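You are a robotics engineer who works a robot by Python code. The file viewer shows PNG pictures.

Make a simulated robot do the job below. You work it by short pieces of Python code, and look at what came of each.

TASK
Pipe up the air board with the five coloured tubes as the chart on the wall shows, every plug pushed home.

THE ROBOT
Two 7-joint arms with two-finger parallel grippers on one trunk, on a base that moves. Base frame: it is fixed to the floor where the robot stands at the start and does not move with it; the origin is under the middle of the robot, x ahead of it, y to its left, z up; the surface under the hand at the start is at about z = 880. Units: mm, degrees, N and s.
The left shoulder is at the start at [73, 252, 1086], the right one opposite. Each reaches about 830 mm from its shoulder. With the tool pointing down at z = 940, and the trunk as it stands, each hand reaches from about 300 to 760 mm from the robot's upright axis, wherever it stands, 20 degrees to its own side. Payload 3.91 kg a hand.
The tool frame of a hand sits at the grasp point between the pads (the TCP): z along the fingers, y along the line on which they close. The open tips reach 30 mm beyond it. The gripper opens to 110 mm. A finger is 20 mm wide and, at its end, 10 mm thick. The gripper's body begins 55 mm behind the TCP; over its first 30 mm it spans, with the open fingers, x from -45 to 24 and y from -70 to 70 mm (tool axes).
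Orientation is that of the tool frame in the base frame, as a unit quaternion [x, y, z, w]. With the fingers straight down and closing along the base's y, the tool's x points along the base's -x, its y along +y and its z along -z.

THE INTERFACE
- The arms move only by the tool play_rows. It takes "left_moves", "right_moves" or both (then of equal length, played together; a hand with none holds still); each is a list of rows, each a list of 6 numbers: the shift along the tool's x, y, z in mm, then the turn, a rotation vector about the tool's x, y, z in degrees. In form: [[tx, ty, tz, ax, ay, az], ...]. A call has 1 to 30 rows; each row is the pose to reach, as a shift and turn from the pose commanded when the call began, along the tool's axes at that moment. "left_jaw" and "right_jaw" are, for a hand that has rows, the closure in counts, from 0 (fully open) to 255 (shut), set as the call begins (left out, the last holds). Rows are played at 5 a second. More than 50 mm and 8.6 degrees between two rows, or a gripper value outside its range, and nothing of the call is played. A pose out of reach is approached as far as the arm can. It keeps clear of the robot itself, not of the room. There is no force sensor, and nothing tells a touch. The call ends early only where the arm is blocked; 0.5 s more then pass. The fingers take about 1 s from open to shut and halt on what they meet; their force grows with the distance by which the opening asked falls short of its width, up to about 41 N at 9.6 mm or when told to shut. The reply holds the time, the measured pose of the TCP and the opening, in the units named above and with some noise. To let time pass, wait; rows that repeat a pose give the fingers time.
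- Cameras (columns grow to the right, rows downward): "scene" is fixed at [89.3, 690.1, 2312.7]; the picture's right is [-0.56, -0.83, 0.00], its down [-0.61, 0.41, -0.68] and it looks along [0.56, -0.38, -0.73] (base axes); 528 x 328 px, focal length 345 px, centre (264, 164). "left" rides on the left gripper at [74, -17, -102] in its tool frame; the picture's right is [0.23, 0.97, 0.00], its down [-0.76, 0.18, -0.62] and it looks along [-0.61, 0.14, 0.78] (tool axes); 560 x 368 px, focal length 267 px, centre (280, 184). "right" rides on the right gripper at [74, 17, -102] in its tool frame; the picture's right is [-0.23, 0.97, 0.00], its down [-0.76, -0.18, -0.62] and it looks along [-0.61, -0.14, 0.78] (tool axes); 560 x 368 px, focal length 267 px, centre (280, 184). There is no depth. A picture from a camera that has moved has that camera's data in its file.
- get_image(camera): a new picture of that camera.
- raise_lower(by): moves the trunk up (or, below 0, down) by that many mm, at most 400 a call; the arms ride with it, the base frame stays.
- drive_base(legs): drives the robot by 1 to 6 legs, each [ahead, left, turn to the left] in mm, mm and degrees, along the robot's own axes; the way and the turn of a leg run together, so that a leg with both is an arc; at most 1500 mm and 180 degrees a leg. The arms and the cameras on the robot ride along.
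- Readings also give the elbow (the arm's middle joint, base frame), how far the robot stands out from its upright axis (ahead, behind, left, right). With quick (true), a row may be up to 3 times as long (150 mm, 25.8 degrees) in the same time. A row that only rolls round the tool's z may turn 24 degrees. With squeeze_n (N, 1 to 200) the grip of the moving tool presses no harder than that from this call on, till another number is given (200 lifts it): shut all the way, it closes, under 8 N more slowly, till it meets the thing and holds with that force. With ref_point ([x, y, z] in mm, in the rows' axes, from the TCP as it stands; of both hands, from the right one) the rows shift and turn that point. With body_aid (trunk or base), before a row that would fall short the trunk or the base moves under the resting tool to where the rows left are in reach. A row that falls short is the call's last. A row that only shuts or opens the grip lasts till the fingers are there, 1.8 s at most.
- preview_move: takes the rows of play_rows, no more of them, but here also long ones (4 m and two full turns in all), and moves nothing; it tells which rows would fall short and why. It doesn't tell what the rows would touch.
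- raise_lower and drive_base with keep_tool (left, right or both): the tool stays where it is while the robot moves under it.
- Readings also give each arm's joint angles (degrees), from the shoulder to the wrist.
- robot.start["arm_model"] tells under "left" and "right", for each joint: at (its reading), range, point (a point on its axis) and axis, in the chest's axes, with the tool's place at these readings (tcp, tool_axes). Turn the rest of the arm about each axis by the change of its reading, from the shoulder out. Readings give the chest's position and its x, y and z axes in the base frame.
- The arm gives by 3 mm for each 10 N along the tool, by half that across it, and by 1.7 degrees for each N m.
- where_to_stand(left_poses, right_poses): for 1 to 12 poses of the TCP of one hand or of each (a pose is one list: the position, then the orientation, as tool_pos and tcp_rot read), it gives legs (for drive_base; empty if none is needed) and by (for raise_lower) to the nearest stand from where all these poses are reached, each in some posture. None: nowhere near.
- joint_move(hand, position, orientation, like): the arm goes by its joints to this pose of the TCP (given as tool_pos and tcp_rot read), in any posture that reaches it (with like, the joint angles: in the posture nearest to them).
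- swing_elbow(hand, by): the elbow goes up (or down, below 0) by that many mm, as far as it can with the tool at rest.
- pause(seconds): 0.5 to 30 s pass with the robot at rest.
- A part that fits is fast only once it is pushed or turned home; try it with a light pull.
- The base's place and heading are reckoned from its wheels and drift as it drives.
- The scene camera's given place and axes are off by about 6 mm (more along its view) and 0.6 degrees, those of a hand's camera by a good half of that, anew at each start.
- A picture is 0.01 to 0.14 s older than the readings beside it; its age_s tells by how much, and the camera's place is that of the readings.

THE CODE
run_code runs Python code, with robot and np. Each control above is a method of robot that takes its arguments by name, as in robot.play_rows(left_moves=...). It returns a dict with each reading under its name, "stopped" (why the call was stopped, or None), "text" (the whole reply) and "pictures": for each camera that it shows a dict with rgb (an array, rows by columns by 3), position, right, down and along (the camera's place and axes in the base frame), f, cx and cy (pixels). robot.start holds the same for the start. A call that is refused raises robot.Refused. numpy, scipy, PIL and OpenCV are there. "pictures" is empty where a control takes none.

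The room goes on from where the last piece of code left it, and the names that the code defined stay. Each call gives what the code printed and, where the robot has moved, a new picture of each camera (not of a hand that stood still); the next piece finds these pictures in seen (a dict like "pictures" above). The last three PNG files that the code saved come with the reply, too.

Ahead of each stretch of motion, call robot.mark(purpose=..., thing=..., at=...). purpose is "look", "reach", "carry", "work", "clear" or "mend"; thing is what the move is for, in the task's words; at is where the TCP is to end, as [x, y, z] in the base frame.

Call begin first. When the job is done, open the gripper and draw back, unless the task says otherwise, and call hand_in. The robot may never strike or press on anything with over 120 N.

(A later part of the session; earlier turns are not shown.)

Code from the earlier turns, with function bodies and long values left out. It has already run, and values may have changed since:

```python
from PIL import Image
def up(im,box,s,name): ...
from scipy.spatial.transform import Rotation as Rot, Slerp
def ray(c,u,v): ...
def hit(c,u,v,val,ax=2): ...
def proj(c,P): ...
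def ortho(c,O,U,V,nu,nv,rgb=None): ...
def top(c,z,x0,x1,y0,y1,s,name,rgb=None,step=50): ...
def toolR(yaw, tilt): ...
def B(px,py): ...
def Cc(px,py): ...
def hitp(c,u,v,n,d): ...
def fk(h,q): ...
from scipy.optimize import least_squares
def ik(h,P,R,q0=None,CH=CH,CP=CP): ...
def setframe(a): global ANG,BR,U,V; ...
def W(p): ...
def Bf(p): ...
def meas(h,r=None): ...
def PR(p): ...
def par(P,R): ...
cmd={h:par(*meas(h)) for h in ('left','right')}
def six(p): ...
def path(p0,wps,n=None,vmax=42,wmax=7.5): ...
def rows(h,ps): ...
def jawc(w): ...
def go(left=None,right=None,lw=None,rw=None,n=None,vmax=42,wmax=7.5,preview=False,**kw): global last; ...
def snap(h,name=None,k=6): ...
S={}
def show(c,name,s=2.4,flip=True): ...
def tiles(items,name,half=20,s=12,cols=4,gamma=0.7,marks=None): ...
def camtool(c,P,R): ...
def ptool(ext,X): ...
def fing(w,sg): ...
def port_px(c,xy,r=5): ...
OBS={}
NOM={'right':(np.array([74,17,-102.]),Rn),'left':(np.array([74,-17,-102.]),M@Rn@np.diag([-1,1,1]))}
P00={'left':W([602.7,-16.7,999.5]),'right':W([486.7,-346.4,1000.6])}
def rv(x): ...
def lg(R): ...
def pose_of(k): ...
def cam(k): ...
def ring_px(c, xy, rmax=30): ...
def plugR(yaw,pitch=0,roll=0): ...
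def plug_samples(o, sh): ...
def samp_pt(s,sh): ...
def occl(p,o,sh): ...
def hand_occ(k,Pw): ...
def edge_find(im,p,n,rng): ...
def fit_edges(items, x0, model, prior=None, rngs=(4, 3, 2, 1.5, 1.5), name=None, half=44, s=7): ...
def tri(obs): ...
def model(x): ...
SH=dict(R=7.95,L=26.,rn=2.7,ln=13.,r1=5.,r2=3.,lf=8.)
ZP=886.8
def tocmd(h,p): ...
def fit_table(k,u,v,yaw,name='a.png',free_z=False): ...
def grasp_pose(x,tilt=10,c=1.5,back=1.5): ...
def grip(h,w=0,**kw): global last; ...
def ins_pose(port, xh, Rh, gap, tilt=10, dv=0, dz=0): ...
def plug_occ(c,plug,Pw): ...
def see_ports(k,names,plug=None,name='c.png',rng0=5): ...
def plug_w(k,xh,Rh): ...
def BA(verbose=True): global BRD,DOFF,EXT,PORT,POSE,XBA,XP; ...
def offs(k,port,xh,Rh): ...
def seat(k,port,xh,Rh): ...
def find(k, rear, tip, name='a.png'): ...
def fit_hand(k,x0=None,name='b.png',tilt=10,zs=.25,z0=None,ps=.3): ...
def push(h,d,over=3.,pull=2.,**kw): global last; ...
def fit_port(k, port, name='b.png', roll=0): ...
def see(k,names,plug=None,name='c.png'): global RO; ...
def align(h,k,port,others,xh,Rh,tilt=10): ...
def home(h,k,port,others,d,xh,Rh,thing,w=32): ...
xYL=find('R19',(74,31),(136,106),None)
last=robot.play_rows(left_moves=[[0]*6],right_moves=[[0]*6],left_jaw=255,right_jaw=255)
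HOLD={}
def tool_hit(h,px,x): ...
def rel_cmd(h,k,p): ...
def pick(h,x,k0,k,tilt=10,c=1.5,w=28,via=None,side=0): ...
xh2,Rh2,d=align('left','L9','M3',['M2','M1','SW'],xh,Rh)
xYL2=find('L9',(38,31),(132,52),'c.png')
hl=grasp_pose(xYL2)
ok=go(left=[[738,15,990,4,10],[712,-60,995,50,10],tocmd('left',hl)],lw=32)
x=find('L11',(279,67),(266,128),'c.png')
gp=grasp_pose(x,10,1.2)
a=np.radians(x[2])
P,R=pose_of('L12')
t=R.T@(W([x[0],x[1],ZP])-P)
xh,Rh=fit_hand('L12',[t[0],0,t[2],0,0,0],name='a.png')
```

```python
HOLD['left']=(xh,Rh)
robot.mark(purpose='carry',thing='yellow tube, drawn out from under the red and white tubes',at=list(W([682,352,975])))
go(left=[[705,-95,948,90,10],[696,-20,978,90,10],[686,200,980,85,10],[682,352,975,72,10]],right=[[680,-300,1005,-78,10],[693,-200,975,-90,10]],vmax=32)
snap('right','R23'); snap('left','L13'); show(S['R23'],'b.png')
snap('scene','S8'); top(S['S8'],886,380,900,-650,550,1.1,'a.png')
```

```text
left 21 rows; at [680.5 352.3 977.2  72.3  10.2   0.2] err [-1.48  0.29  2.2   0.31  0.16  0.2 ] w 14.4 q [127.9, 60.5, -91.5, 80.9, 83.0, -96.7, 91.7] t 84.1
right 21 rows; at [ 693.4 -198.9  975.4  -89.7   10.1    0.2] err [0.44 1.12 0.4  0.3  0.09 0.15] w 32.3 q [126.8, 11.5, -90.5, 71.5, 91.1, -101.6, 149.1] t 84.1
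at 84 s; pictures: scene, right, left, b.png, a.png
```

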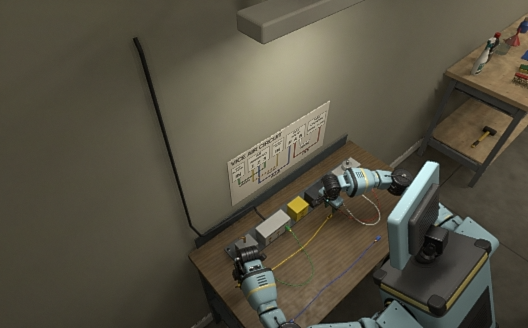

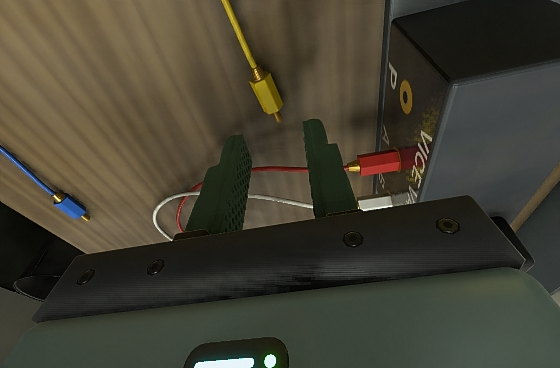

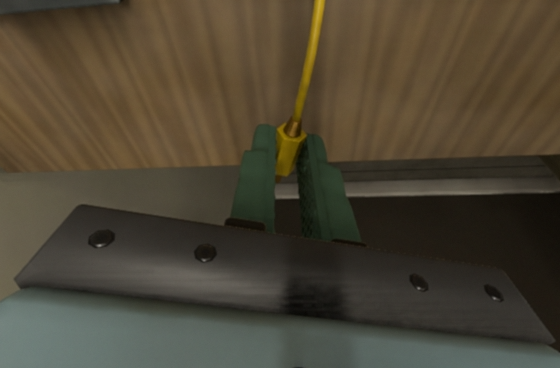

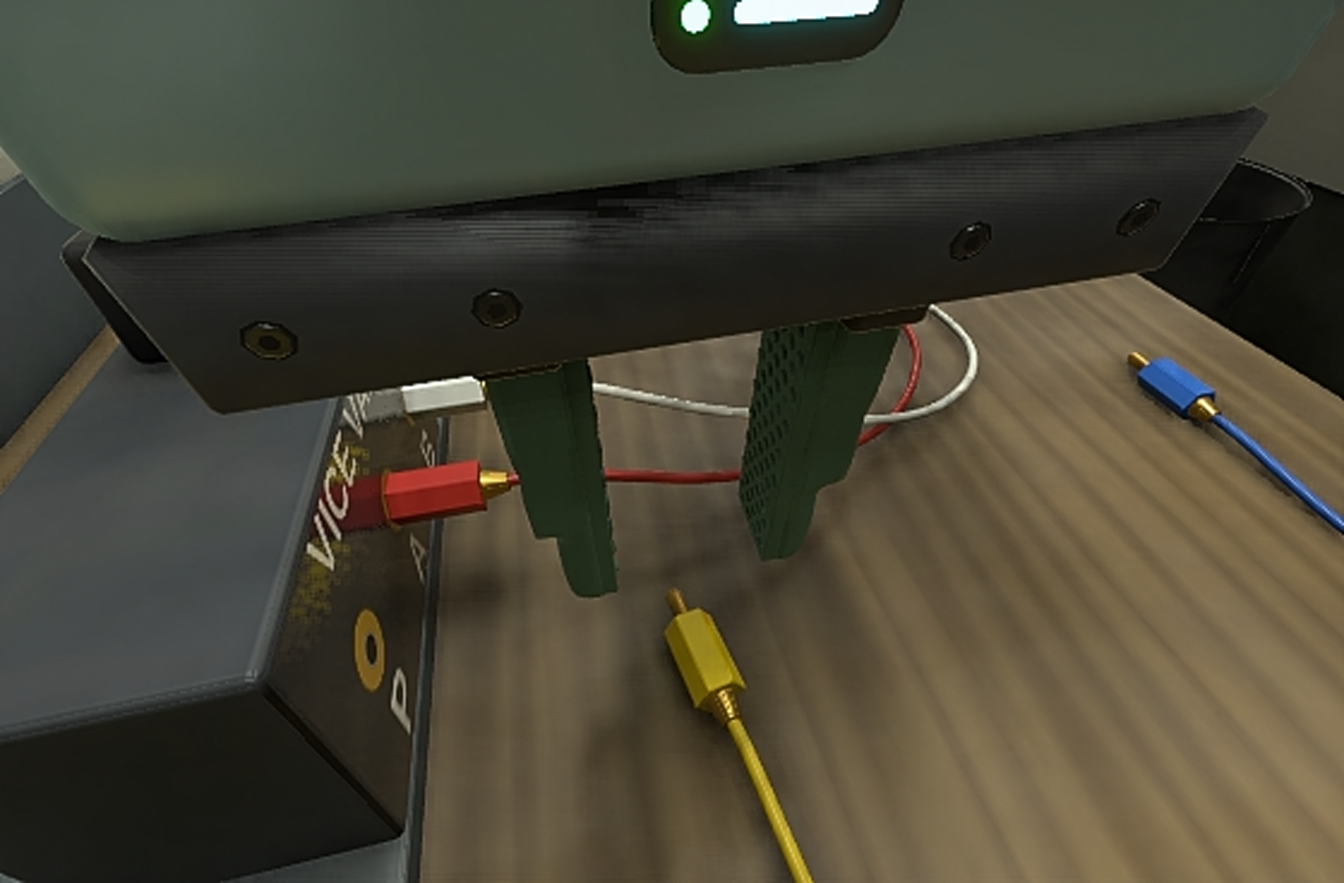

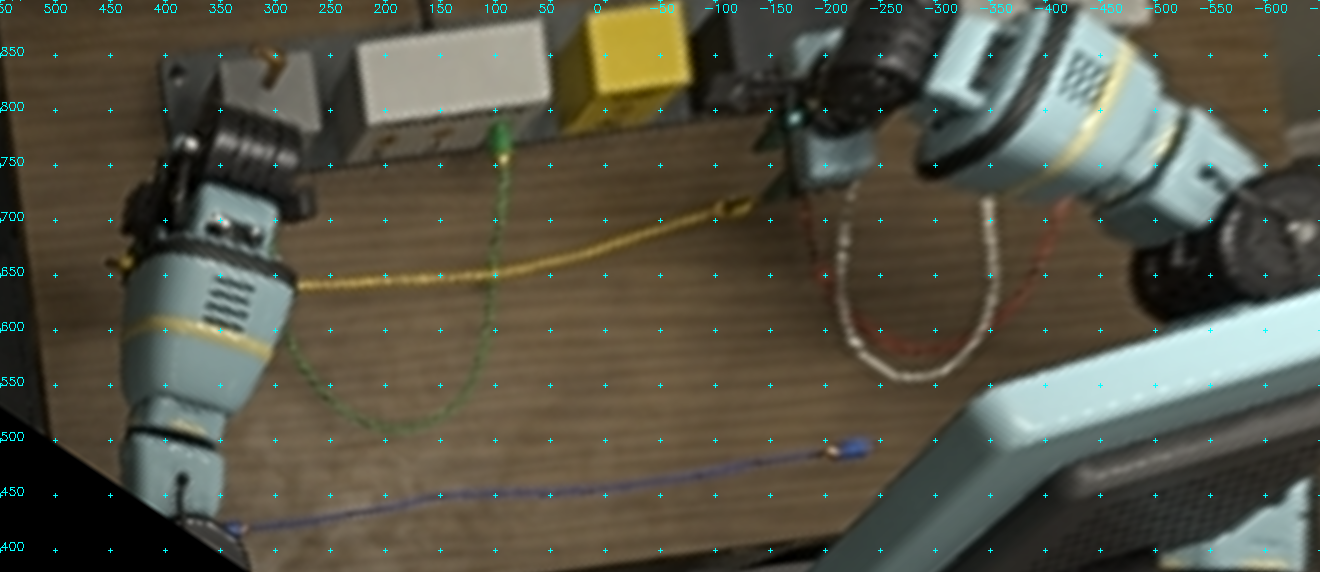

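```python
see('R23',['P'],name=None); BA()
x=find('R23',(254,68),(279.5,121),'c.png')
m=lambda x:([(W([x[0],x[1],x[3]]),plugR(x[2],x[5],x[4]))],SH)
print(fit_edges(['R23'],np.r_[x,0],m,prior=lambda x:np.array([(x[3]-ZP)/1.,x[4]/10,x[5]/5])))
fit_port('R23','A','a.png')
```

```text
P [405.73  97.39] dv,dz,dr [-0.75 -1.7   0.04] 48 rms 0.14
chi2/n 0.6 extL [-0.67 -3.06  2.76  0.17 -0.17  0.33] extR [ 1.04  2.91 -2.43  0.14 -0.1  -0.2 ] D [-1.07 -0.52  0.15  0.13  0.03  0.02  0.52  0.62 -0.96  0.04 -0.    0.04]
board [771.05 929.51  -0.21] [0.16 0.52 0.04] v [ 226.6  116.6   66.6   16.6  -93.4 -203.4 -253.3 -303.3 -408.4 -498.4] worst px (0.15, 'R7')
length 46.2
plug [ 688.56 -205.35  -80.91  886.8    -0.59] 0.31 [75]
(array([ 688.47161596, -205.80142078,  -80.69108601,  886.12723754,   -0.66130716,    1.00127551]), np.float64(0.3), [75])
A gap,dv,dz,pitch,yaw,roll [ 0.14  0.12 -0.01  0.41  0.08 -2.17] 0.63 [74]
at 84 s; pictures: c.png, a.png
```

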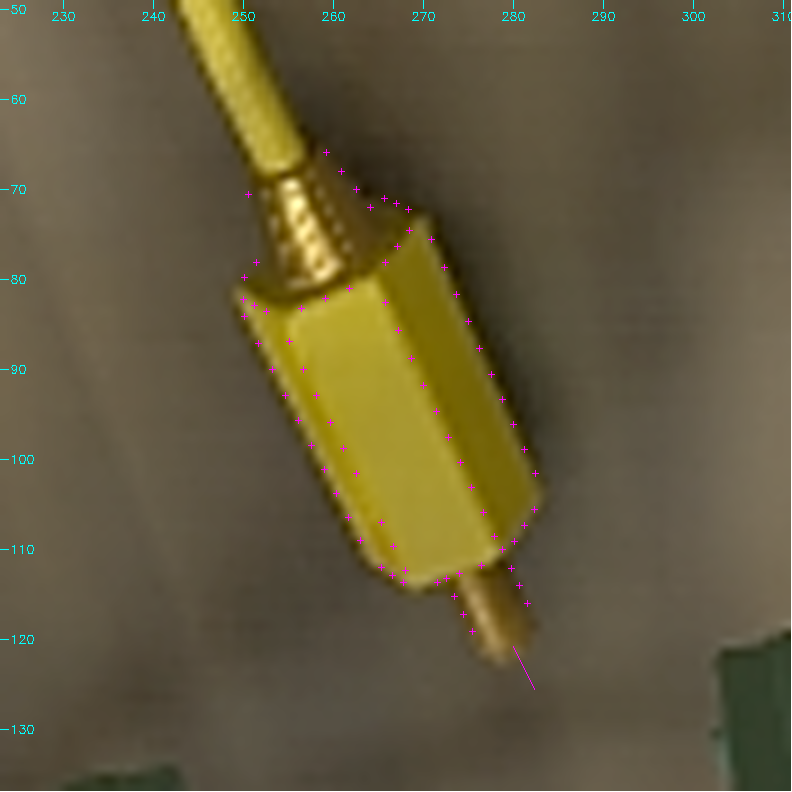

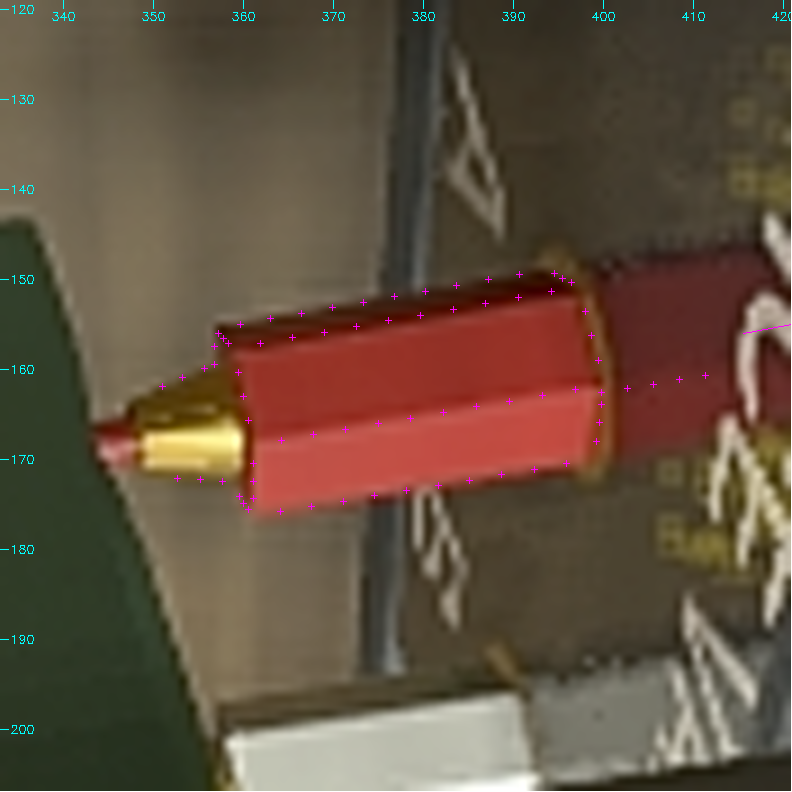

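```python
robot.mark(purpose='reach',thing='yellow tube, right plug',at=list(W(grasp_pose(x)[:3])))
HOLD['right']=pick('right',x,'R23','R24')
if 13<last['right_width']<16:
    pl=ins_pose('M1',*HOLD['left'],14); pr=ins_pose('SW',*HOLD['right'],14)
    robot.mark(purpose='carry',thing='yellow tube to air manifold 1 and pressure switch IN',at=list(W(pl[:3])))
    go(left=[[688,290,980,52,10],[700,200,978,24,10],[712,132,966,4,10],tocmd('left',pl)],
       right=[[689,-194,946,-74,10],[698,-150,964,-40,10],[712,-102,959,-5,10],tocmd('right',pr)],vmax=34)
    xr2,Rr2,dr=align('right','R25','SW',['P'],*HOLD['right']); Image.open('b.png').save('a.png')
    xl2,Rl2,dl=align('left','L14','M1',['M2'],*HOLD['left'])
```

```text
right 4 rows; at [ 687.5 -199.   912.7  -81.    10.1    0.1] err [ 0.61  1.11 -0.26  0.06  0.08  0.18] w 28.5 q [121.1, 13.0, -92.6, 76.2, 85.8, -96.3, 143.8] t 85.3
right w 14.4 err [ 0.6   1.01 -0.26  0.06  0.08  0.18] None t 85.9
expected in hand [-1.62  0.16 26.27]
in hand [-1.8  -0.01 26.3   0.19  0.09  0.89] 0.65 [59] tip [-27.42   0.03  30.73]
left 15 rows; at [725.5 116.6 955.4  -0.1  10.2  -0.2] err [-1.74 -0.33  0.38  0.15  0.21 -0.05] w 14.4 q [122.4, 40.4, -88.6, 86.3, 84.9, -86.3, 46.0] t 89.3
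right 15 rows; at [725.1 -93.7 955.8  -0.2   9.8   0.1] err [ 0.67  0.23  0.02  0.08 -0.21  0.13] w 14.4 q [122.8, -0.7, -89.1, 59.8, 84.1, -87.7, 60.7] t 89.3
in hand [-2.17  0.22 26.34 -0.15 -0.09  1.19] 0.41 [56] tip [-27.76   0.18  30.92]
SW hidden
P [143.56 217.27] dv,dz,dr [-0.68 -0.39  0.  ] 48 rms 0.07
chi2/n 0.61 extL [-0.67 -3.06  2.76  0.17 -0.17  0.33] extR [ 1.04  2.91 -2.43  0.14 -0.1  -0.2 ] D [-1.07 -0.52  0.15  0.13  0.03  0.02  0.56  0.64 -0.92  0.04 -0.    0.03]
board [771.05 929.52  -0.21] [0.16 0.52 0.04] v [ 226.6  116.6   66.6   16.6  -93.4 -203.4 -253.3 -303.3 -408.4 -498.4] worst px (0.15, 'R7')
port-tip [13.44 -0.   -0.27] [13.07 -0.15 -0.14]
in hand [-1.58 -0.19 26.66 -0.11 -0.18 -0.42] 0.47 [53] tip [-27.18  -0.28  31.22]
M1 [271.89 195.23] dv,dz,dr [-0.01  0.1   0.  ] 17 rms 0.05
M2 [194.36 181.44] dv,dz,dr [-0.21 -0.1   0.07] 48 rms 0.07
chi2/n 0.6 extL [-0.69 -3.08  2.74  0.17 -0.17  0.33] extR [ 1.02  2.91 -2.45  0.14 -0.1  -0.2 ] D [-1.11 -0.53  0.14  0.12  0.02  0.02  0.56  0.64 -0.92  0.04 -0.    0.03]
board [771.04 929.54  -0.21] [0.16 0.52 0.03] v [ 226.6  116.6   66.6   16.6  -93.4 -203.4 -253.3 -303.3 -408.4 -498.4] worst px (0.15, 'R7')
port-tip [14.21 -0.01  0.03] [13.87  0.34  0.12]
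at 89 s; pictures: scene, right, left, a.png, b.png, c.png
```

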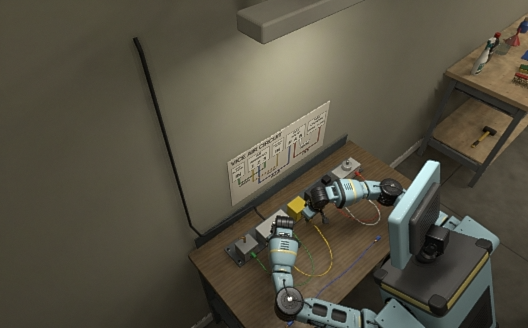

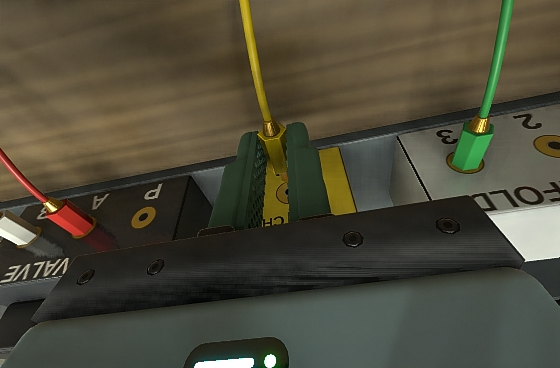

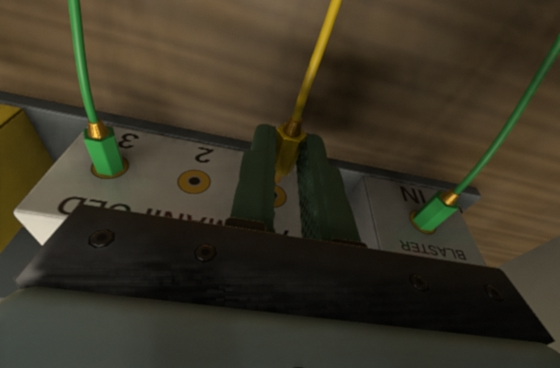

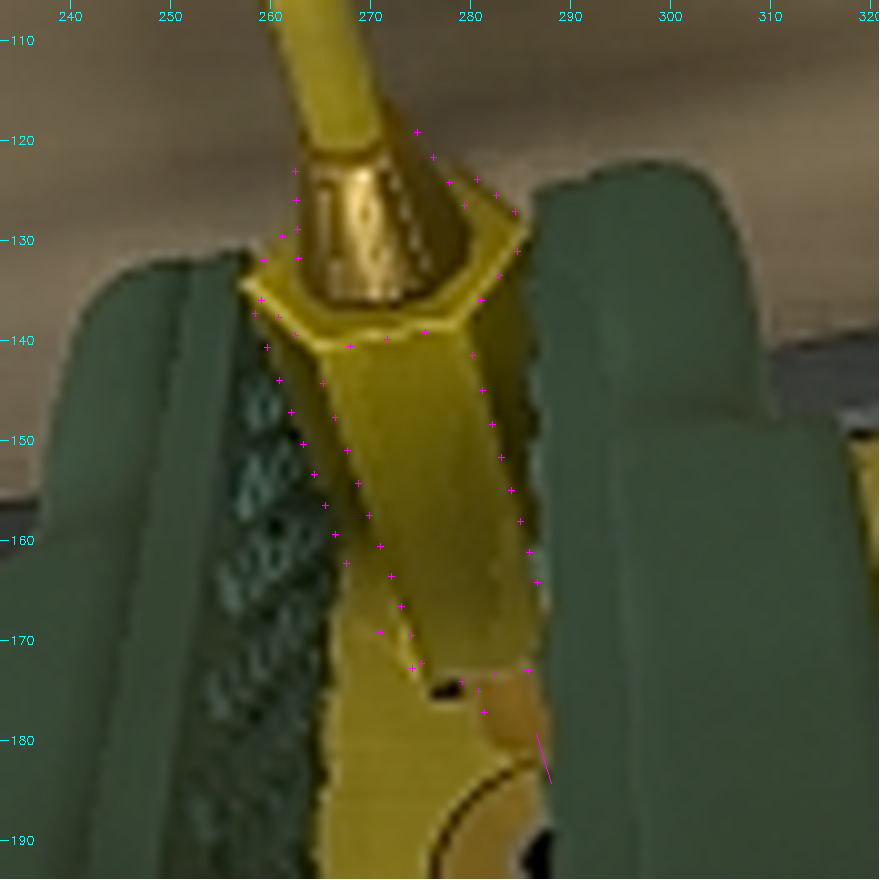

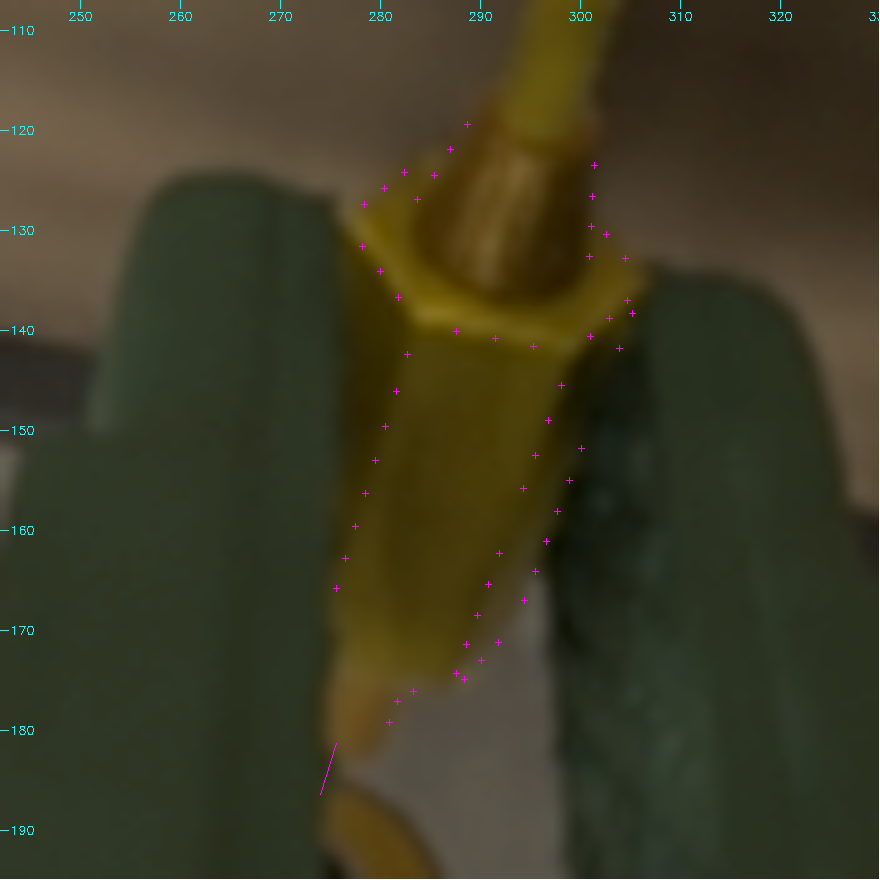

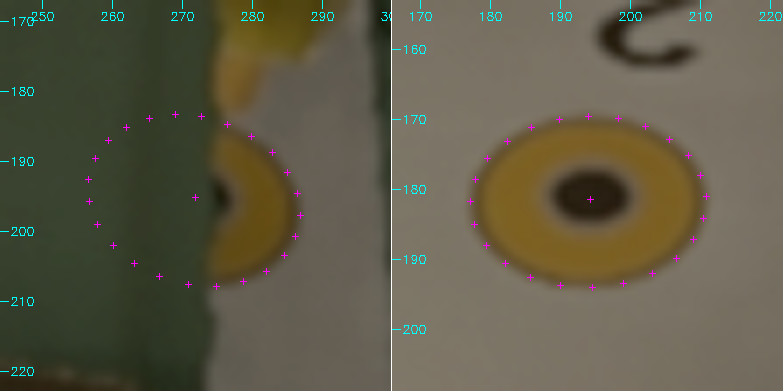

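```python
dr=offs('R25','SW',xr2,Rr2)
home('right','R26','SW',['P'],dr+[.2,.2,0],xr2,Rr2,'yellow plug')
Image.open('a.png').save('b.png')
home('left','L15','M1',['M2'],dl+[.2,-.4,0],xl2,Rl2,'yellow plug')
snap('scene','S9'); top(S['S9'],886,380,900,-650,550,1.1,'c.png')
```

```text
right at [750.  -93.8 956.3  -0.2  10.2   0.2] err [1.29 0.14 0.64 0.08 0.25 0.21] w 14.4 None t 91.8
in hand [-2.34  0.04 26.36 -0.01 -0.22 -0.06] 0.36 [56] tip [-27.94  -0.06  30.88]
P [120.12 196.33] dv,dz,dr [-1.73  0.12  0.02] 48 rms 0.08
seat gap under pull [ 0.57 -0.34 -0.54]
right w 32.3 err [ 0.98  0.08  0.04  0.05 -0.24 -0.1 ] None t 92.8
P [122.48 196.11] dv,dz,dr [-0.57 -1.22  0.04] 48 rms 0.07
spring-back px [array([ 2.36, -0.22])]
SW gap,dv,dz,pitch,yaw,roll [ 0.3   0.35  0.01  0.26 -0.1  -0.98] 0.56 [69]
left at [753.  117.2 956.    0.   10.3  -0.2] err [ 0.69  0.47  0.86  0.26  0.32 -0.06] w 14.4 None t 95.2
in hand [-1.54 -0.11 26.58  0.01  0.15 -0.6 ] 0.58 [51] tip [-27.14  -0.04  31.09]
M2 [193.59 150.02] dv,dz,dr [ 0.68  0.95 -0.02] 48 rms 0.07
seat gap under pull [ 0.27 -0.05 -0.46]
left w 32.5 err [-1.27  0.11  0.36  0.3   0.01  0.41] None t 95.8
M2 [193.68 152.81] dv,dz,dr [0.2  0.04 0.03] 48 rms 0.07
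spring-back px [array([0.08, 2.79])]
M1 gap,dv,dz,pitch,yaw,roll [0.22 0.08 0.01 0.27 0.29 0.45] 0.47 [58]
at 96 s; pictures: scene, right, left, b.png, a.png, c.png
```

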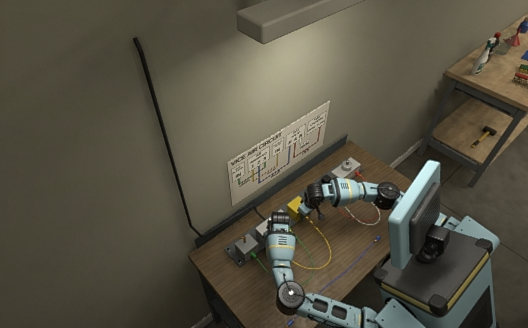

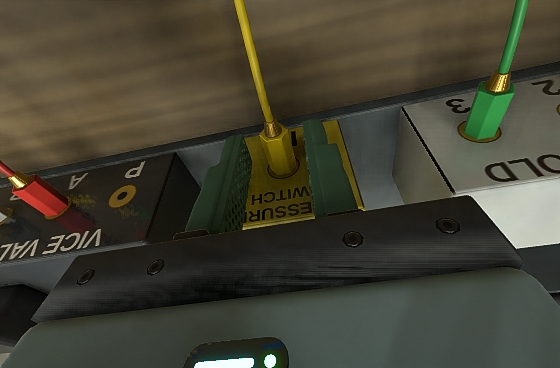

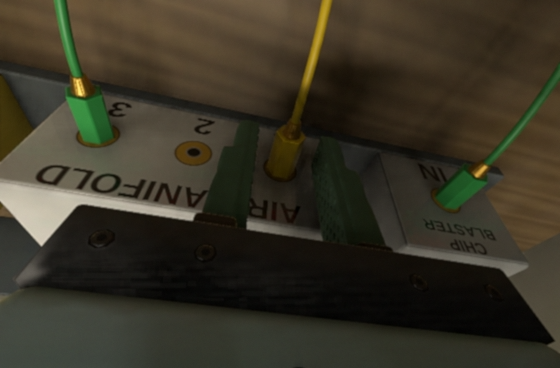

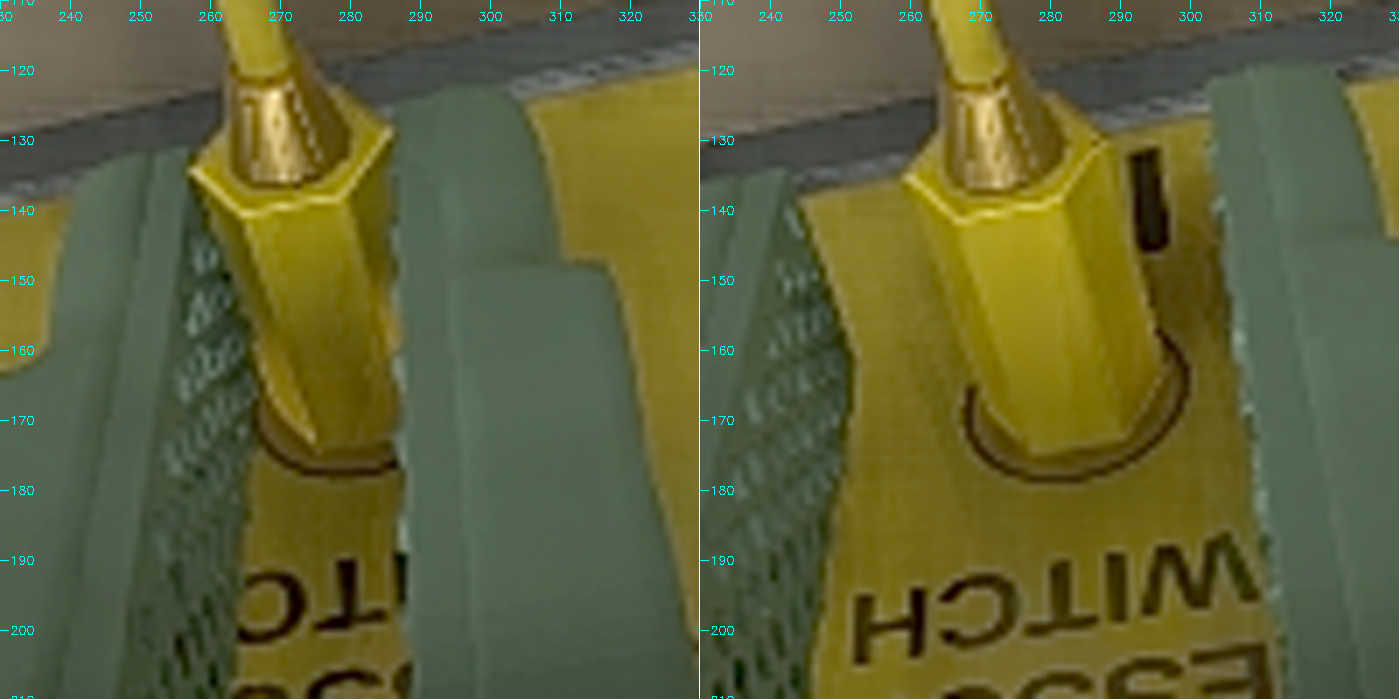

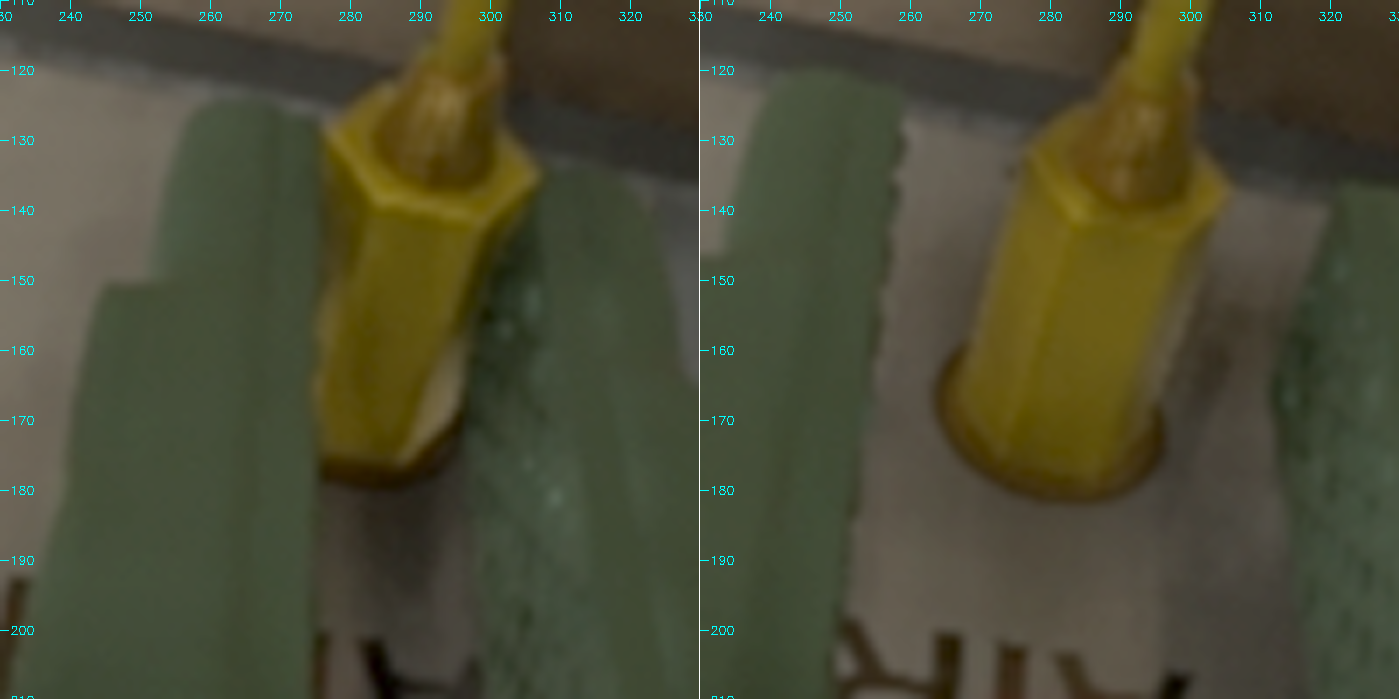

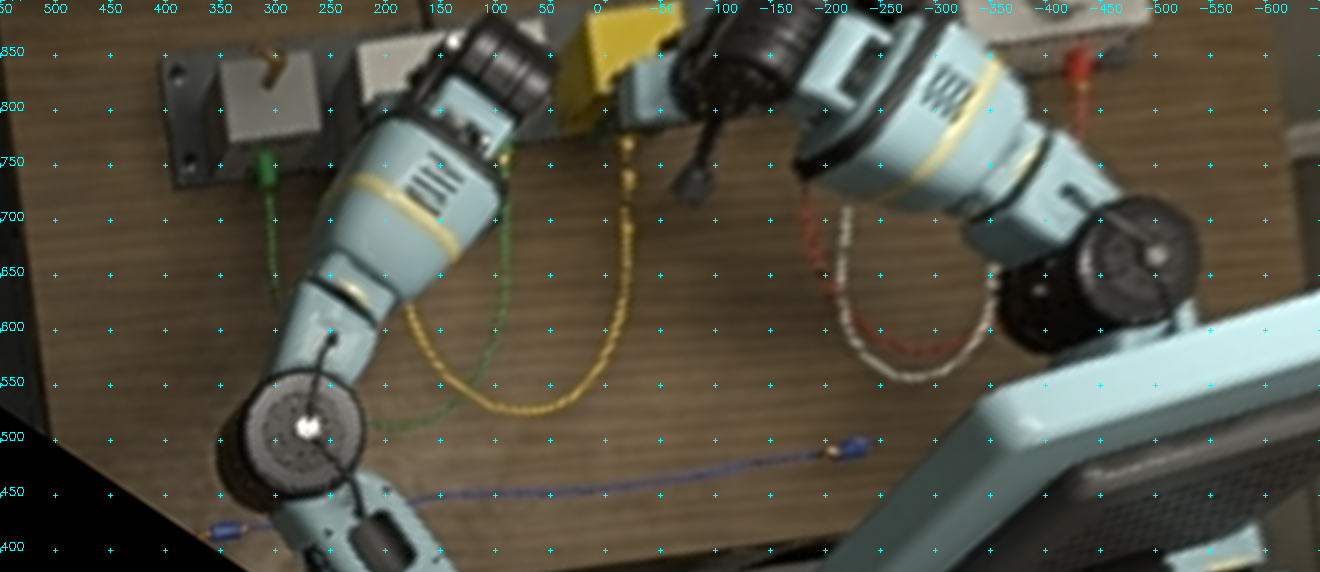

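```python
xBR=find('R4',(4,148),(57,182),None); print(find('R23',(54,194),(89,219),None))
print('blue L by scene',Bf([418,345,886]))
go(right=[[738,-93,990,-2,10],[580,-220,1000,-50,10],[454,-276,955,-88,10],[454,-276,913,-88,10]],preview=True)
go(left=[[738,117,990,2,10],[590,220,1000,50,10],[456,284,955,92,10],[456,284,913,92,10]],preview=True)
for bu,bv in [(116,-127),(76,-127),(116,-30),(76,-50),(66,-30),(86,-20)]:
    print(bu,bv)
    for h,u,v,yw,z in [('right',454,-276,-89,913),('right',454,-276,-89,955),('right',454,-276,-85,1010),('left',456,284,92,913),('left',456,284,90,1010),('right',753,-203,0,956),('left',753,67,0,956)]:
        q,e,m=ik(h,np.array([u-bu,v-bv,z]),toolR(yw,10).as_matrix()); print('  ',h,u,v,yw,z,q.round(0),round(e,1),round(m))
print(Bf([131.2,-111.7,0]))
```

```text
length 40.7
plug [ 453.44 -282.31  -76.3   886.8    -2.7 ] 1.03 [43]
length 46.1
plug [ 454.28 -281.55  -89.77  886.8    -0.71] 0.32 [71]
[ 454.27534032 -281.54637343  -89.77367877  886.80010992   -0.70727655]
blue L by scene [457.94391073 289.89028032 886.        ]
18 rows: right hand would fall short: row 18 (row 18: joint 1, 7 at its end (1 is at the shoulder); short by 7.0 mm and 1.0 degrees; another posture of the arm reaches the last pose; with body_aid the robot looks for a place from which the rows are in reach)
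19 rows: every row is in reach
116 -127
   right 454 -276 -89 913 [  99.   38.  -65.  134.   86. -115.  172.] 42.7 0
   right 454 -276 -89 955 [ 170.   25. -128.  134.  119.  -64.  172.] 6.1 0
   right 454 -276 -85 1010 [ 165.   33. -112.  132.  120.  -81.  172.] 0.0 0
   left 456 284 92 913 [  95.   88.  -61.  136.   85. -100.  139.] 0.0 8
   left 456 284 90 1010 [ 123.   85.  -69.  132.   99. -114.  137.] 0.0 1
   right 753 -203 0 956 [127.  15. -90.  69.  87. -88.  54.] 0.0 27
   left 753 67 0 956 [127.  31. -89.  77.  87. -88.  47.] 0.0 27
76 -127
   right 454 -276 -89 913 [ 103.   36.  -69.  127.   85. -115.  172.] 23.4 0
   right 454 -276 -89 955 [ 162.   28. -123.  127.  113.  -72.  172.] 0.0 0
   right 454 -276 -85 1010 [149.  35. -98. 125. 112. -94. 172.] 0.0 0
   left 456 284 92 913 [ 112.   82.  -78.  128.   84. -101.  137.] 0.0 14
   left 456 284 90 1010 [ 131.   80.  -80.  125.   96. -113.  135.] 0.0 2
   right 753 -203 0 956 [126.   8. -88.  53.  85. -88.  44.] 0.0 27
   left 753 67 0 956 [125.  24. -88.  63.  86. -88.  39.] 0.0 27
116 -30
   right 454 -276 -89 913 [  99.   54.  -63.  141.   88. -115.  172.] 3.2 0
   right 454 -276 -89 955 [139.  57. -97. 141. 102. -97. 172.] 0.0 0
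   right 454 -276 -85 1010 [ 146.   56.  -93.  138.  111. -102.  166.] 0.0 6
   left 456 284 92 913 [ 125.   72.  -91.  141.   90. -100.  161.] 0.0 3
   left 456 284 90 1010 [ 141.   70.  -88.  137.  107. -108.  158.] 0.0 7
   right 753 -203 0 956 [127.  28. -90.  76.  87. -88.  48.] 0.0 27
   left 753 67 0 956 [127.  18. -90.  71.  87. -87.  53.] 0.0 28
76 -50
   right 454 -276 -89 913 [ 132.   51. -100.  133.   93.  -94.  171.] 0.0 1
   right 454 -276 -89 955 [139.  51. -99. 132. 100. -96. 169.] 0.0 3
   right 454 -276 -85 1010 [ 146.   50.  -96.  130.  108. -100.  163.] 0.0 9
   left 456 284 92 913 [ 124.   71.  -91.  133.   88. -100.  153.] 0.0 11
   left 456 284 90 1010 [ 140.   69.  -90.  129.  102. -109.  150.] 0.0 6
   right 753 -203 0 956 [126.  19. -88.  61.  86. -88.  42.] 0.0 27
   left 753 67 0 956 [126.  14. -88.  58.  86. -88.  43.] 0.0 27
66 -30
   right 454 -276 -89 913 [131.  54. -99. 132.  92. -95. 166.] 0.0 6
   right 454 -276 -89 955 [138.  54. -98. 131.  99. -98. 165.] 0.0 7
   right 454 -276 -85 1010 [ 145.   53.  -95.  128.  107. -102.  159.] 0.0 13
   left 456 284 92 913 [126.  67. -94. 131.  89. -99. 156.] 0.0 13
   left 456 284 90 1010 [ 142.   65.  -92.  128.  103. -107.  153.] 0.0 8
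   right 753 -203 0 956 [125.  20. -88.  58.  85. -88.  38.] 0.0 27
   left 753 67 0 956 [125.   9. -87.  51.  85. -88.  41.] 0.0 27
86 -20
   right 454 -276 -89 913 [131.  57. -98. 136.  92. -96. 167.] 0.0 5
   right 454 -276 -89 955 [138.  57. -97. 135.  99. -98. 166.] 0.0 6
   right 454 -276 -85 1010 [ 145.   56.  -94.  132.  108. -103.  161.] 0.0 11
   left 456 284 92 913 [127.  67. -94. 135.  90. -99. 160.] 0.0 9
   left 456 284 90 1010 [ 142.   65.  -91.  132.  105. -107.  157.] 0.0 8
   right 753 -203 0 956 [126.  25. -89.  66.  86. -88.  42.] 0.0 27
   left 753 67 0 956 [126.  12. -89.  59.  86. -88.  47.] 0.0 27
[ 116.16572662 -127.26293238    0.        ]
at 96 s; pictures: scene
```

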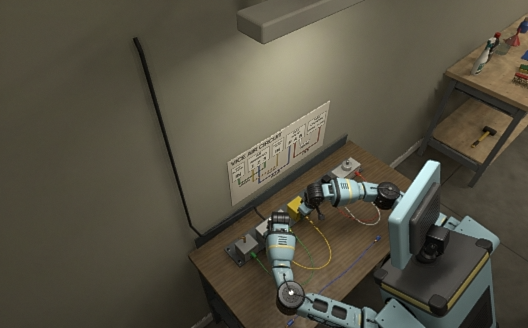

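```python
robot.mark(purpose='reach',thing='blue tube, both plugs',at=list(W([454,-276,985])))
ok=go(right=[[738,-94,992,-2,10],[630,-240,1000,-45,10],[504,-373,985,-88,10]],left=[[739,117,992,2,10],[630,165,1000,45,10],[506,187,985,85,10]],preview=True)
```

```text
17 rows: every row is in reach
at 96 s; pictures: scene
```

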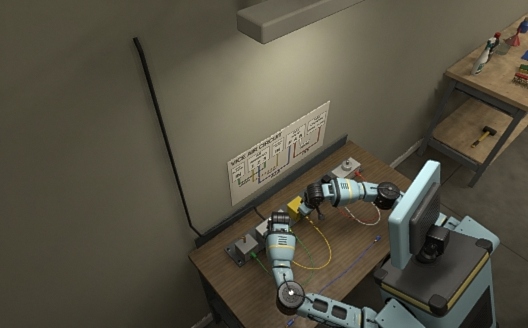

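```python
RW=[[738,-94,992,-2,10],[630,-240,1000,-45,10],[504,-373,962,-88,10]]; LW=[[739,117,992,2,10],[630,165,1000,45,10],[506,187,962,88,10]]
go(right=RW+[[504,-373,912,-90,10]],left=LW+[[506,187,912,92,10]],preview=True)
if go(right=RW,left=LW):
    snap('right','R27'); snap('left','L16')
    before={h:par(*meas(h)) for h in cmd}; b0=np.array(last['robot x, y, heading'])
    last=robot.drive_base(legs=[[-50,97,0]]); print(last['text'])
    b1=np.array(last['robot x, y, heading']); print(Bf(np.r_[b1[:2]-b0[:2],0]),b1[2]-b0[2])
    for h in cmd: print(h,par(*meas(h)),par(*meas(h))-before[h])
```

```text
18 rows: every row is in reach
left 17 rows; at [504.9 187.8 963.7  87.8   9.8  -0. ] err [-1.08  0.8   1.7  -0.16 -0.18 -0.03] w 32.5 q [121.0, 66.4, -83.1, 130.5, 91.4, -104.6, 151.6] t 99.6
right 17 rows; at [ 504.2 -372.4  963.1  -87.8   10.3    0. ] err [0.2  0.57 1.1  0.25 0.34 0.04] w 32.3 q [118.9, 53.3, -81.0, 130.1, 92.7, -106.7, 164.3] t 99.6
time_s: 101.5
left_tool_pos: [415.3, 341.4, 962.7]
left_tcp_rot: [0.734, -0.673, -0.063, -0.058]
left_width: 32.5
left_joint angles: [121.0, 66.3, -83.1, 130.6, 91.4, -104.6, 151.7]
left_elbow: [229.6, 551.9, 1115.1]
right_tool_pos: [485.5, -213.2, 962.1]
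right_tcp_rot: [0.643, 0.76, -0.058, 0.069]
right_width: 32.3
right_joint angles: [118.9, 53.2, -81.0, 130.1, 92.7, -106.7, 164.2]
right_elbow: [420.2, -478.2, 1111.1]
trunk travel left (down, up): [-371.0, 143.0]
robot x, y, heading: [69.5, -19.5, 7.1]
stands out: [447.0, 301.0, 612.0, 568.0]
chest position: [119.2, -10.8, 1117.4]
chest axes: [[0.8658, 0.1076, -0.4887], [-0.1236, 0.9923, -0.0004], [0.4849, 0.0608, 0.8724]]
[-49.9303207   99.44205888   0.        ] -0.3000000000000007
left [454.81400139 286.65706713 962.7         87.76326195   9.82966406  -0.01984383] [-50.10473211  98.85932339  -1.          -0.07714217   0.00725223   0.00661394]
right [ 454.95064209 -272.36813922  962.1         -87.66297698   10.34741657    0.03291497] [-49.24731862 100.06133923  -1.           0.08710982   0.00670354  -0.00786083]
at 101 s; pictures: scene, right, left
```

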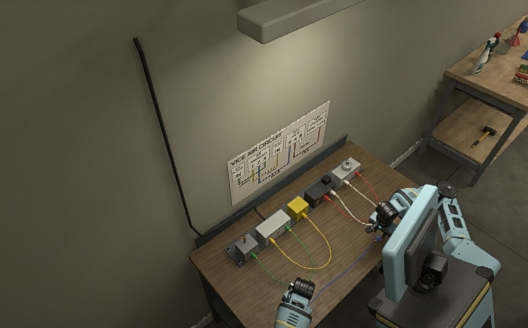

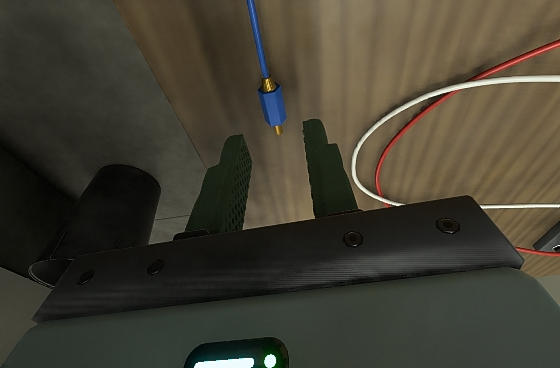

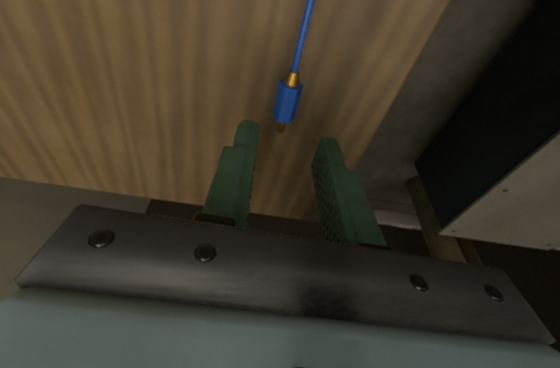

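```python
OLD=dict(S=dict(S),OBS=dict(OBS),POSE=dict(POSE),PORT=dict(PORT),BRD=BRD.copy(),DOFF=dict(DOFF),P00=dict(P00))
S={}; OBS={}; POSE={}
for h in cmd:
    m=par(*meas(h)); cmd[h]=np.r_[m[:2],962.4,m[3],10.,0.]; P00[h]=W(m[:3])
DOFF={h:(np.zeros(3),np.eye(3)) for h in cmd}
PIV=W([66,-28,0])
def BA(verbose=True):
    global PORT,POSE,DOFF,BRD
    ks=[k for k in S if 'h' in S[k]]; ko=[k for k in ks if OBS.get(k)]; x0=np.zeros(16+6*len(ko))
    pre={k:(PR(S[k]['m']),PR(S[k]['cmd']),(lambda c,n:(lambda R:(np.array(c['position'])-R@n[0],R))(Rot.from_matrix(np.array([c['right'],c['down'],c['along']]).T@n[1].T).as_matrix()))(S[k],NOM[S[k]['h']])) for k in ks}
    def un(x):
        D={h:(x[4+6*i:7+6*i],rv(x[7+6*i:10+6*i])) for i,h in enumerate(('left','right'))}; G=rv([0,0,x[3]])
        port={n:PIV+G@(p-PIV)+x[:3] for n,p in OLD['PORT'].items()}
        pose={k:(pre[k][0][0]+x[16+6*i:19+6*i],rv(x[19+6*i:22+6*i])@pre[k][0][1]) for i,k in enumerate(ko)}
        return D,port,pose
    def sk(R): return np.degrees(np.array([R[2,1]-R[1,2],R[0,2]-R[2,0],R[1,0]-R[0,1]])/2)
    def f(x):
        D,port,pose=un(x); r=[x[:4]/[2,2,.2,.2],x[4:7]/1.,x[7:10]/.2,x[10:13]/1.,x[13:16]/.2]
        for k in ks:
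            h=S[k]['h']; m,cm,cc=pre[k]; cm=(P00[h]+D[h][1]@(cm[0]-P00[h])+D[h][0],D[h][1]@cm[1]); free=not S[k].get('contact')
            if k in pose:
                P,R=pose[k]; r+=[(P-m[0])/.5,sk(R@m[1].T)/.15,(P-cc[0])/.9,sk(R@cc[1].T)/.25]
                if free: r+=[(P-cm[0])/.7,sk(R@cm[1].T)/.15]
                r.append((ptool(EXT[h],(np.array([port[n] for n in OBS[k]])-P)@R)-np.array(list(OBS[k].values()))).ravel()/.2)
            elif free: r+=[(m[0]-cm[0])/.9,sk(m[1]@cm[1].T)/.2]
        return np.concatenate(r)
    s=least_squares(f,x0,method='lm'); DOFF,PORT,POSE=un(s.x); BRD=OLD['BRD']+[0,0,s.x[3]]
    if verbose: print('chi2',round(2*s.cost,1),len(s.fun)-len(x0),'shift',s.x[:4].round(2),'D',s.x[4:16].round(2))
snap('right','R28'); snap('left','L17'); BA()
xr=find('R28',(266.5,78),(280,134),'a.png'); xl=find('L17',(294,73),(280,132),'b.png')
```

```text
chi2 2.0 12 shift [0. 0. 0. 0.] D [-0.    0.    0.17 -0.08 -0.02 -0.    0.   -0.   -0.17 -0.17 -0.05 -0.  ]
length 46.1
plug [ 453.37 -281.32  -90.    886.79    1.48] 0.36 [76]
length 46.0
plug [455.61 292.5   89.79 886.8   -1.22] 0.24 [67]
at 101 s; pictures: a.png, b.png
```

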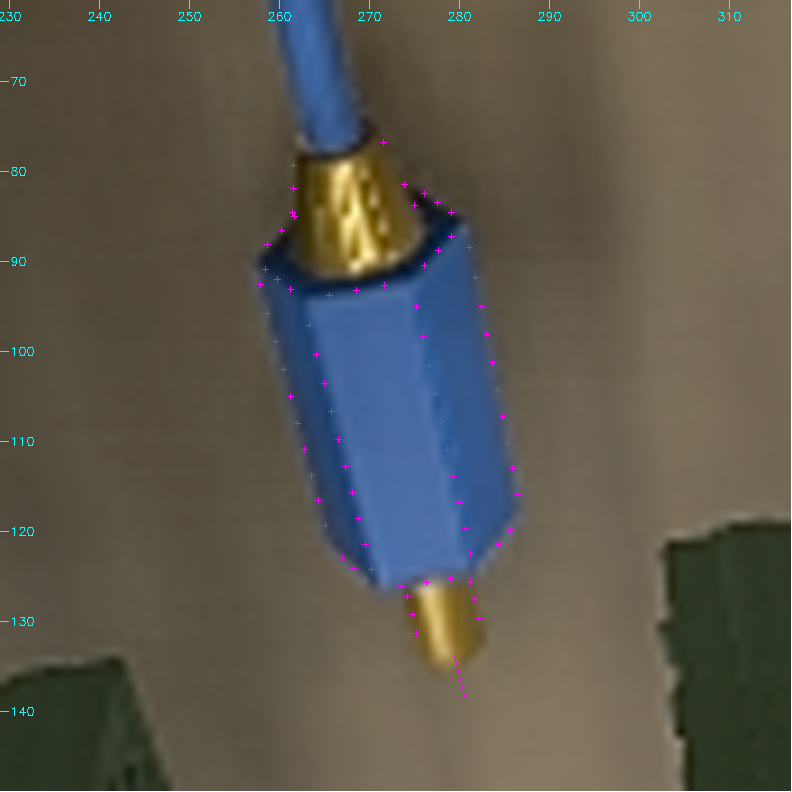

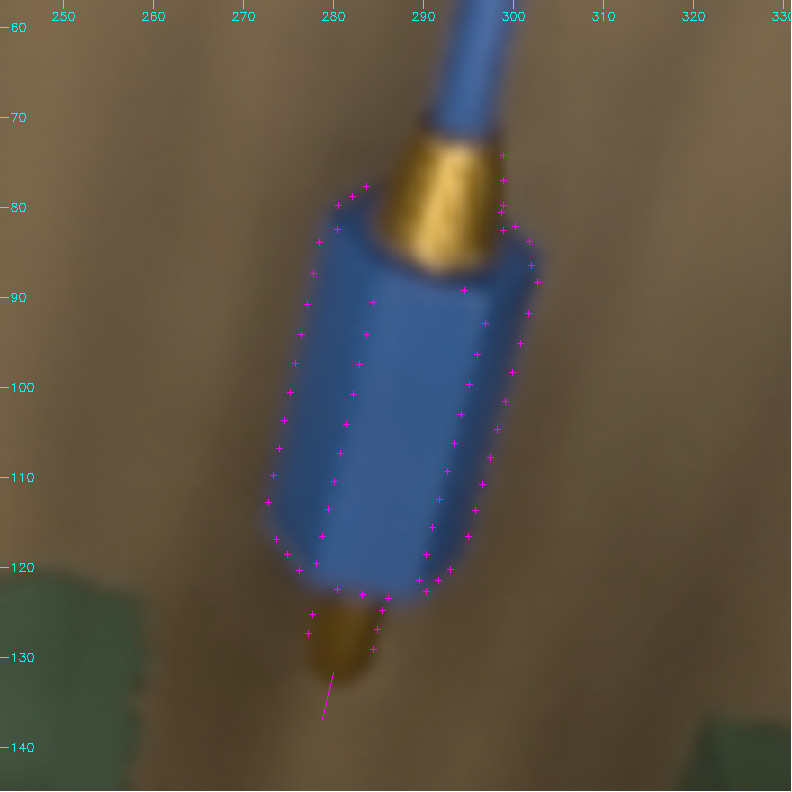

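```python
if go(right=[rel_cmd('right','R28',grasp_pose(xr))],left=[rel_cmd('left','L17',grasp_pose(xl))],lw=28,rw=28,n=5):
    last=robot.play_rows(left_moves=[[0]*6],right_moves=[[0]*6],left_jaw=255,right_jaw=255); print(last['left_width'],last['right_width'])
    for h,k,x,nm in (('right','R29',xr,'a.png'),('left','L18',xl,'b.png')):
        snap(h,k); P,R=pose_of(k); t=R.T@(W([x[0],x[1],ZP])-P); print('expected',t.round(2))
        HOLD[h]=fit_hand(k,[t[0],0,t[2],0,0,0],name=nm)
    pl=ins_pose('M2',*HOLD['left'],14); pr=ins_pose('P',*HOLD['right'],14)
    LW=[[460,276,972,82,10],[530,215,1005,55,10],[640,115,1000,18,10],[700,72,972,3,10],tocmd('left',pl)]
    RW=[[458,-270,972,-82,10],[530,-255,1005,-55,10],[640,-220,1000,-18,10],[700,-206,972,-3,10],tocmd('right',pr)]
    go(left=LW,right=RW,vmax=32,preview=True)
    a,b=path(cmd['left'],LW,20,32),path(cmd['right'],RW,20,32); print(len(a),len(b),np.c_[np.linalg.norm(a[:,:3]-b[:len(a),:3],axis=1),a[:,2:4],b[:,2:4]].round(0) if len(a)==len(b) else '')
```

```text
left 5 rows; at [456.1 286.4 913.   89.5   9.7  -0.1] err [ 0.51 -0.1   0.62 -0.25 -0.36 -0.1 ] w 28.3 q [114.0, 66.3, -86.9, 130.6, 83.1, -99.0, 153.5] t 102.9
right 5 rows; at [ 453.8 -275.   912.5  -90.    10.1    0. ] err [ 0.45  0.16 -0.27 -0.04  0.3   0.04] w 28.6 q [114.2, 54.5, -87.3, 130.6, 84.6, -100.6, 165.7] t 102.9
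14.5 14.8
expected [-1.55 -0.16 26.39]
in hand [-1.46  0.09 26.49  0.07  0.17  2.16] 0.72 [58] tip [-27.07   0.17  30.98]
expected [-1.57  0.26 26.62]
in hand [-1.83 -0.11 26.65 -0.13  0.01  0.35] 0.51 [50] tip [-27.43  -0.11  31.22]
19 rows: every row is in reach
20 20 [[ 562.  916.   90.  916.  -90.]
 [ 561.  926.   89.  926.  -89.]
 [ 557.  944.   87.  943.  -87.]
 [ 549.  967.   83.  967.  -83.]
 [ 533.  984.   77.  984.  -77.]
 [ 516.  995.   70.  994.  -71.]
 [ 497. 1001.   64. 1001.  -64.]
 [ 477. 1005.   57. 1005.  -58.]
 [ 457. 1005.   51. 1005.  -52.]
 [ 434. 1005.   44. 1005.  -45.]
 [ 410. 1004.   38. 1004.  -39.]
 [ 386. 1003.   31. 1003.  -33.]
 [ 361. 1002.   24. 1002.  -26.]
 [ 337. 1000.   18. 1001.  -20.]
 [ 314.  994.   12.  996.  -13.]
 [ 292.  984.    7.  985.   -7.]
 [ 278.  972.    3.  972.   -3.]
 [ 273.  963.    1.  964.   -1.]
 [ 270.  957.   -0.  958.   -0.]
 [ 270.  955.   -0.  956.   -0.]]
at 103 s; pictures: scene, right, left, a.png, b.png
```

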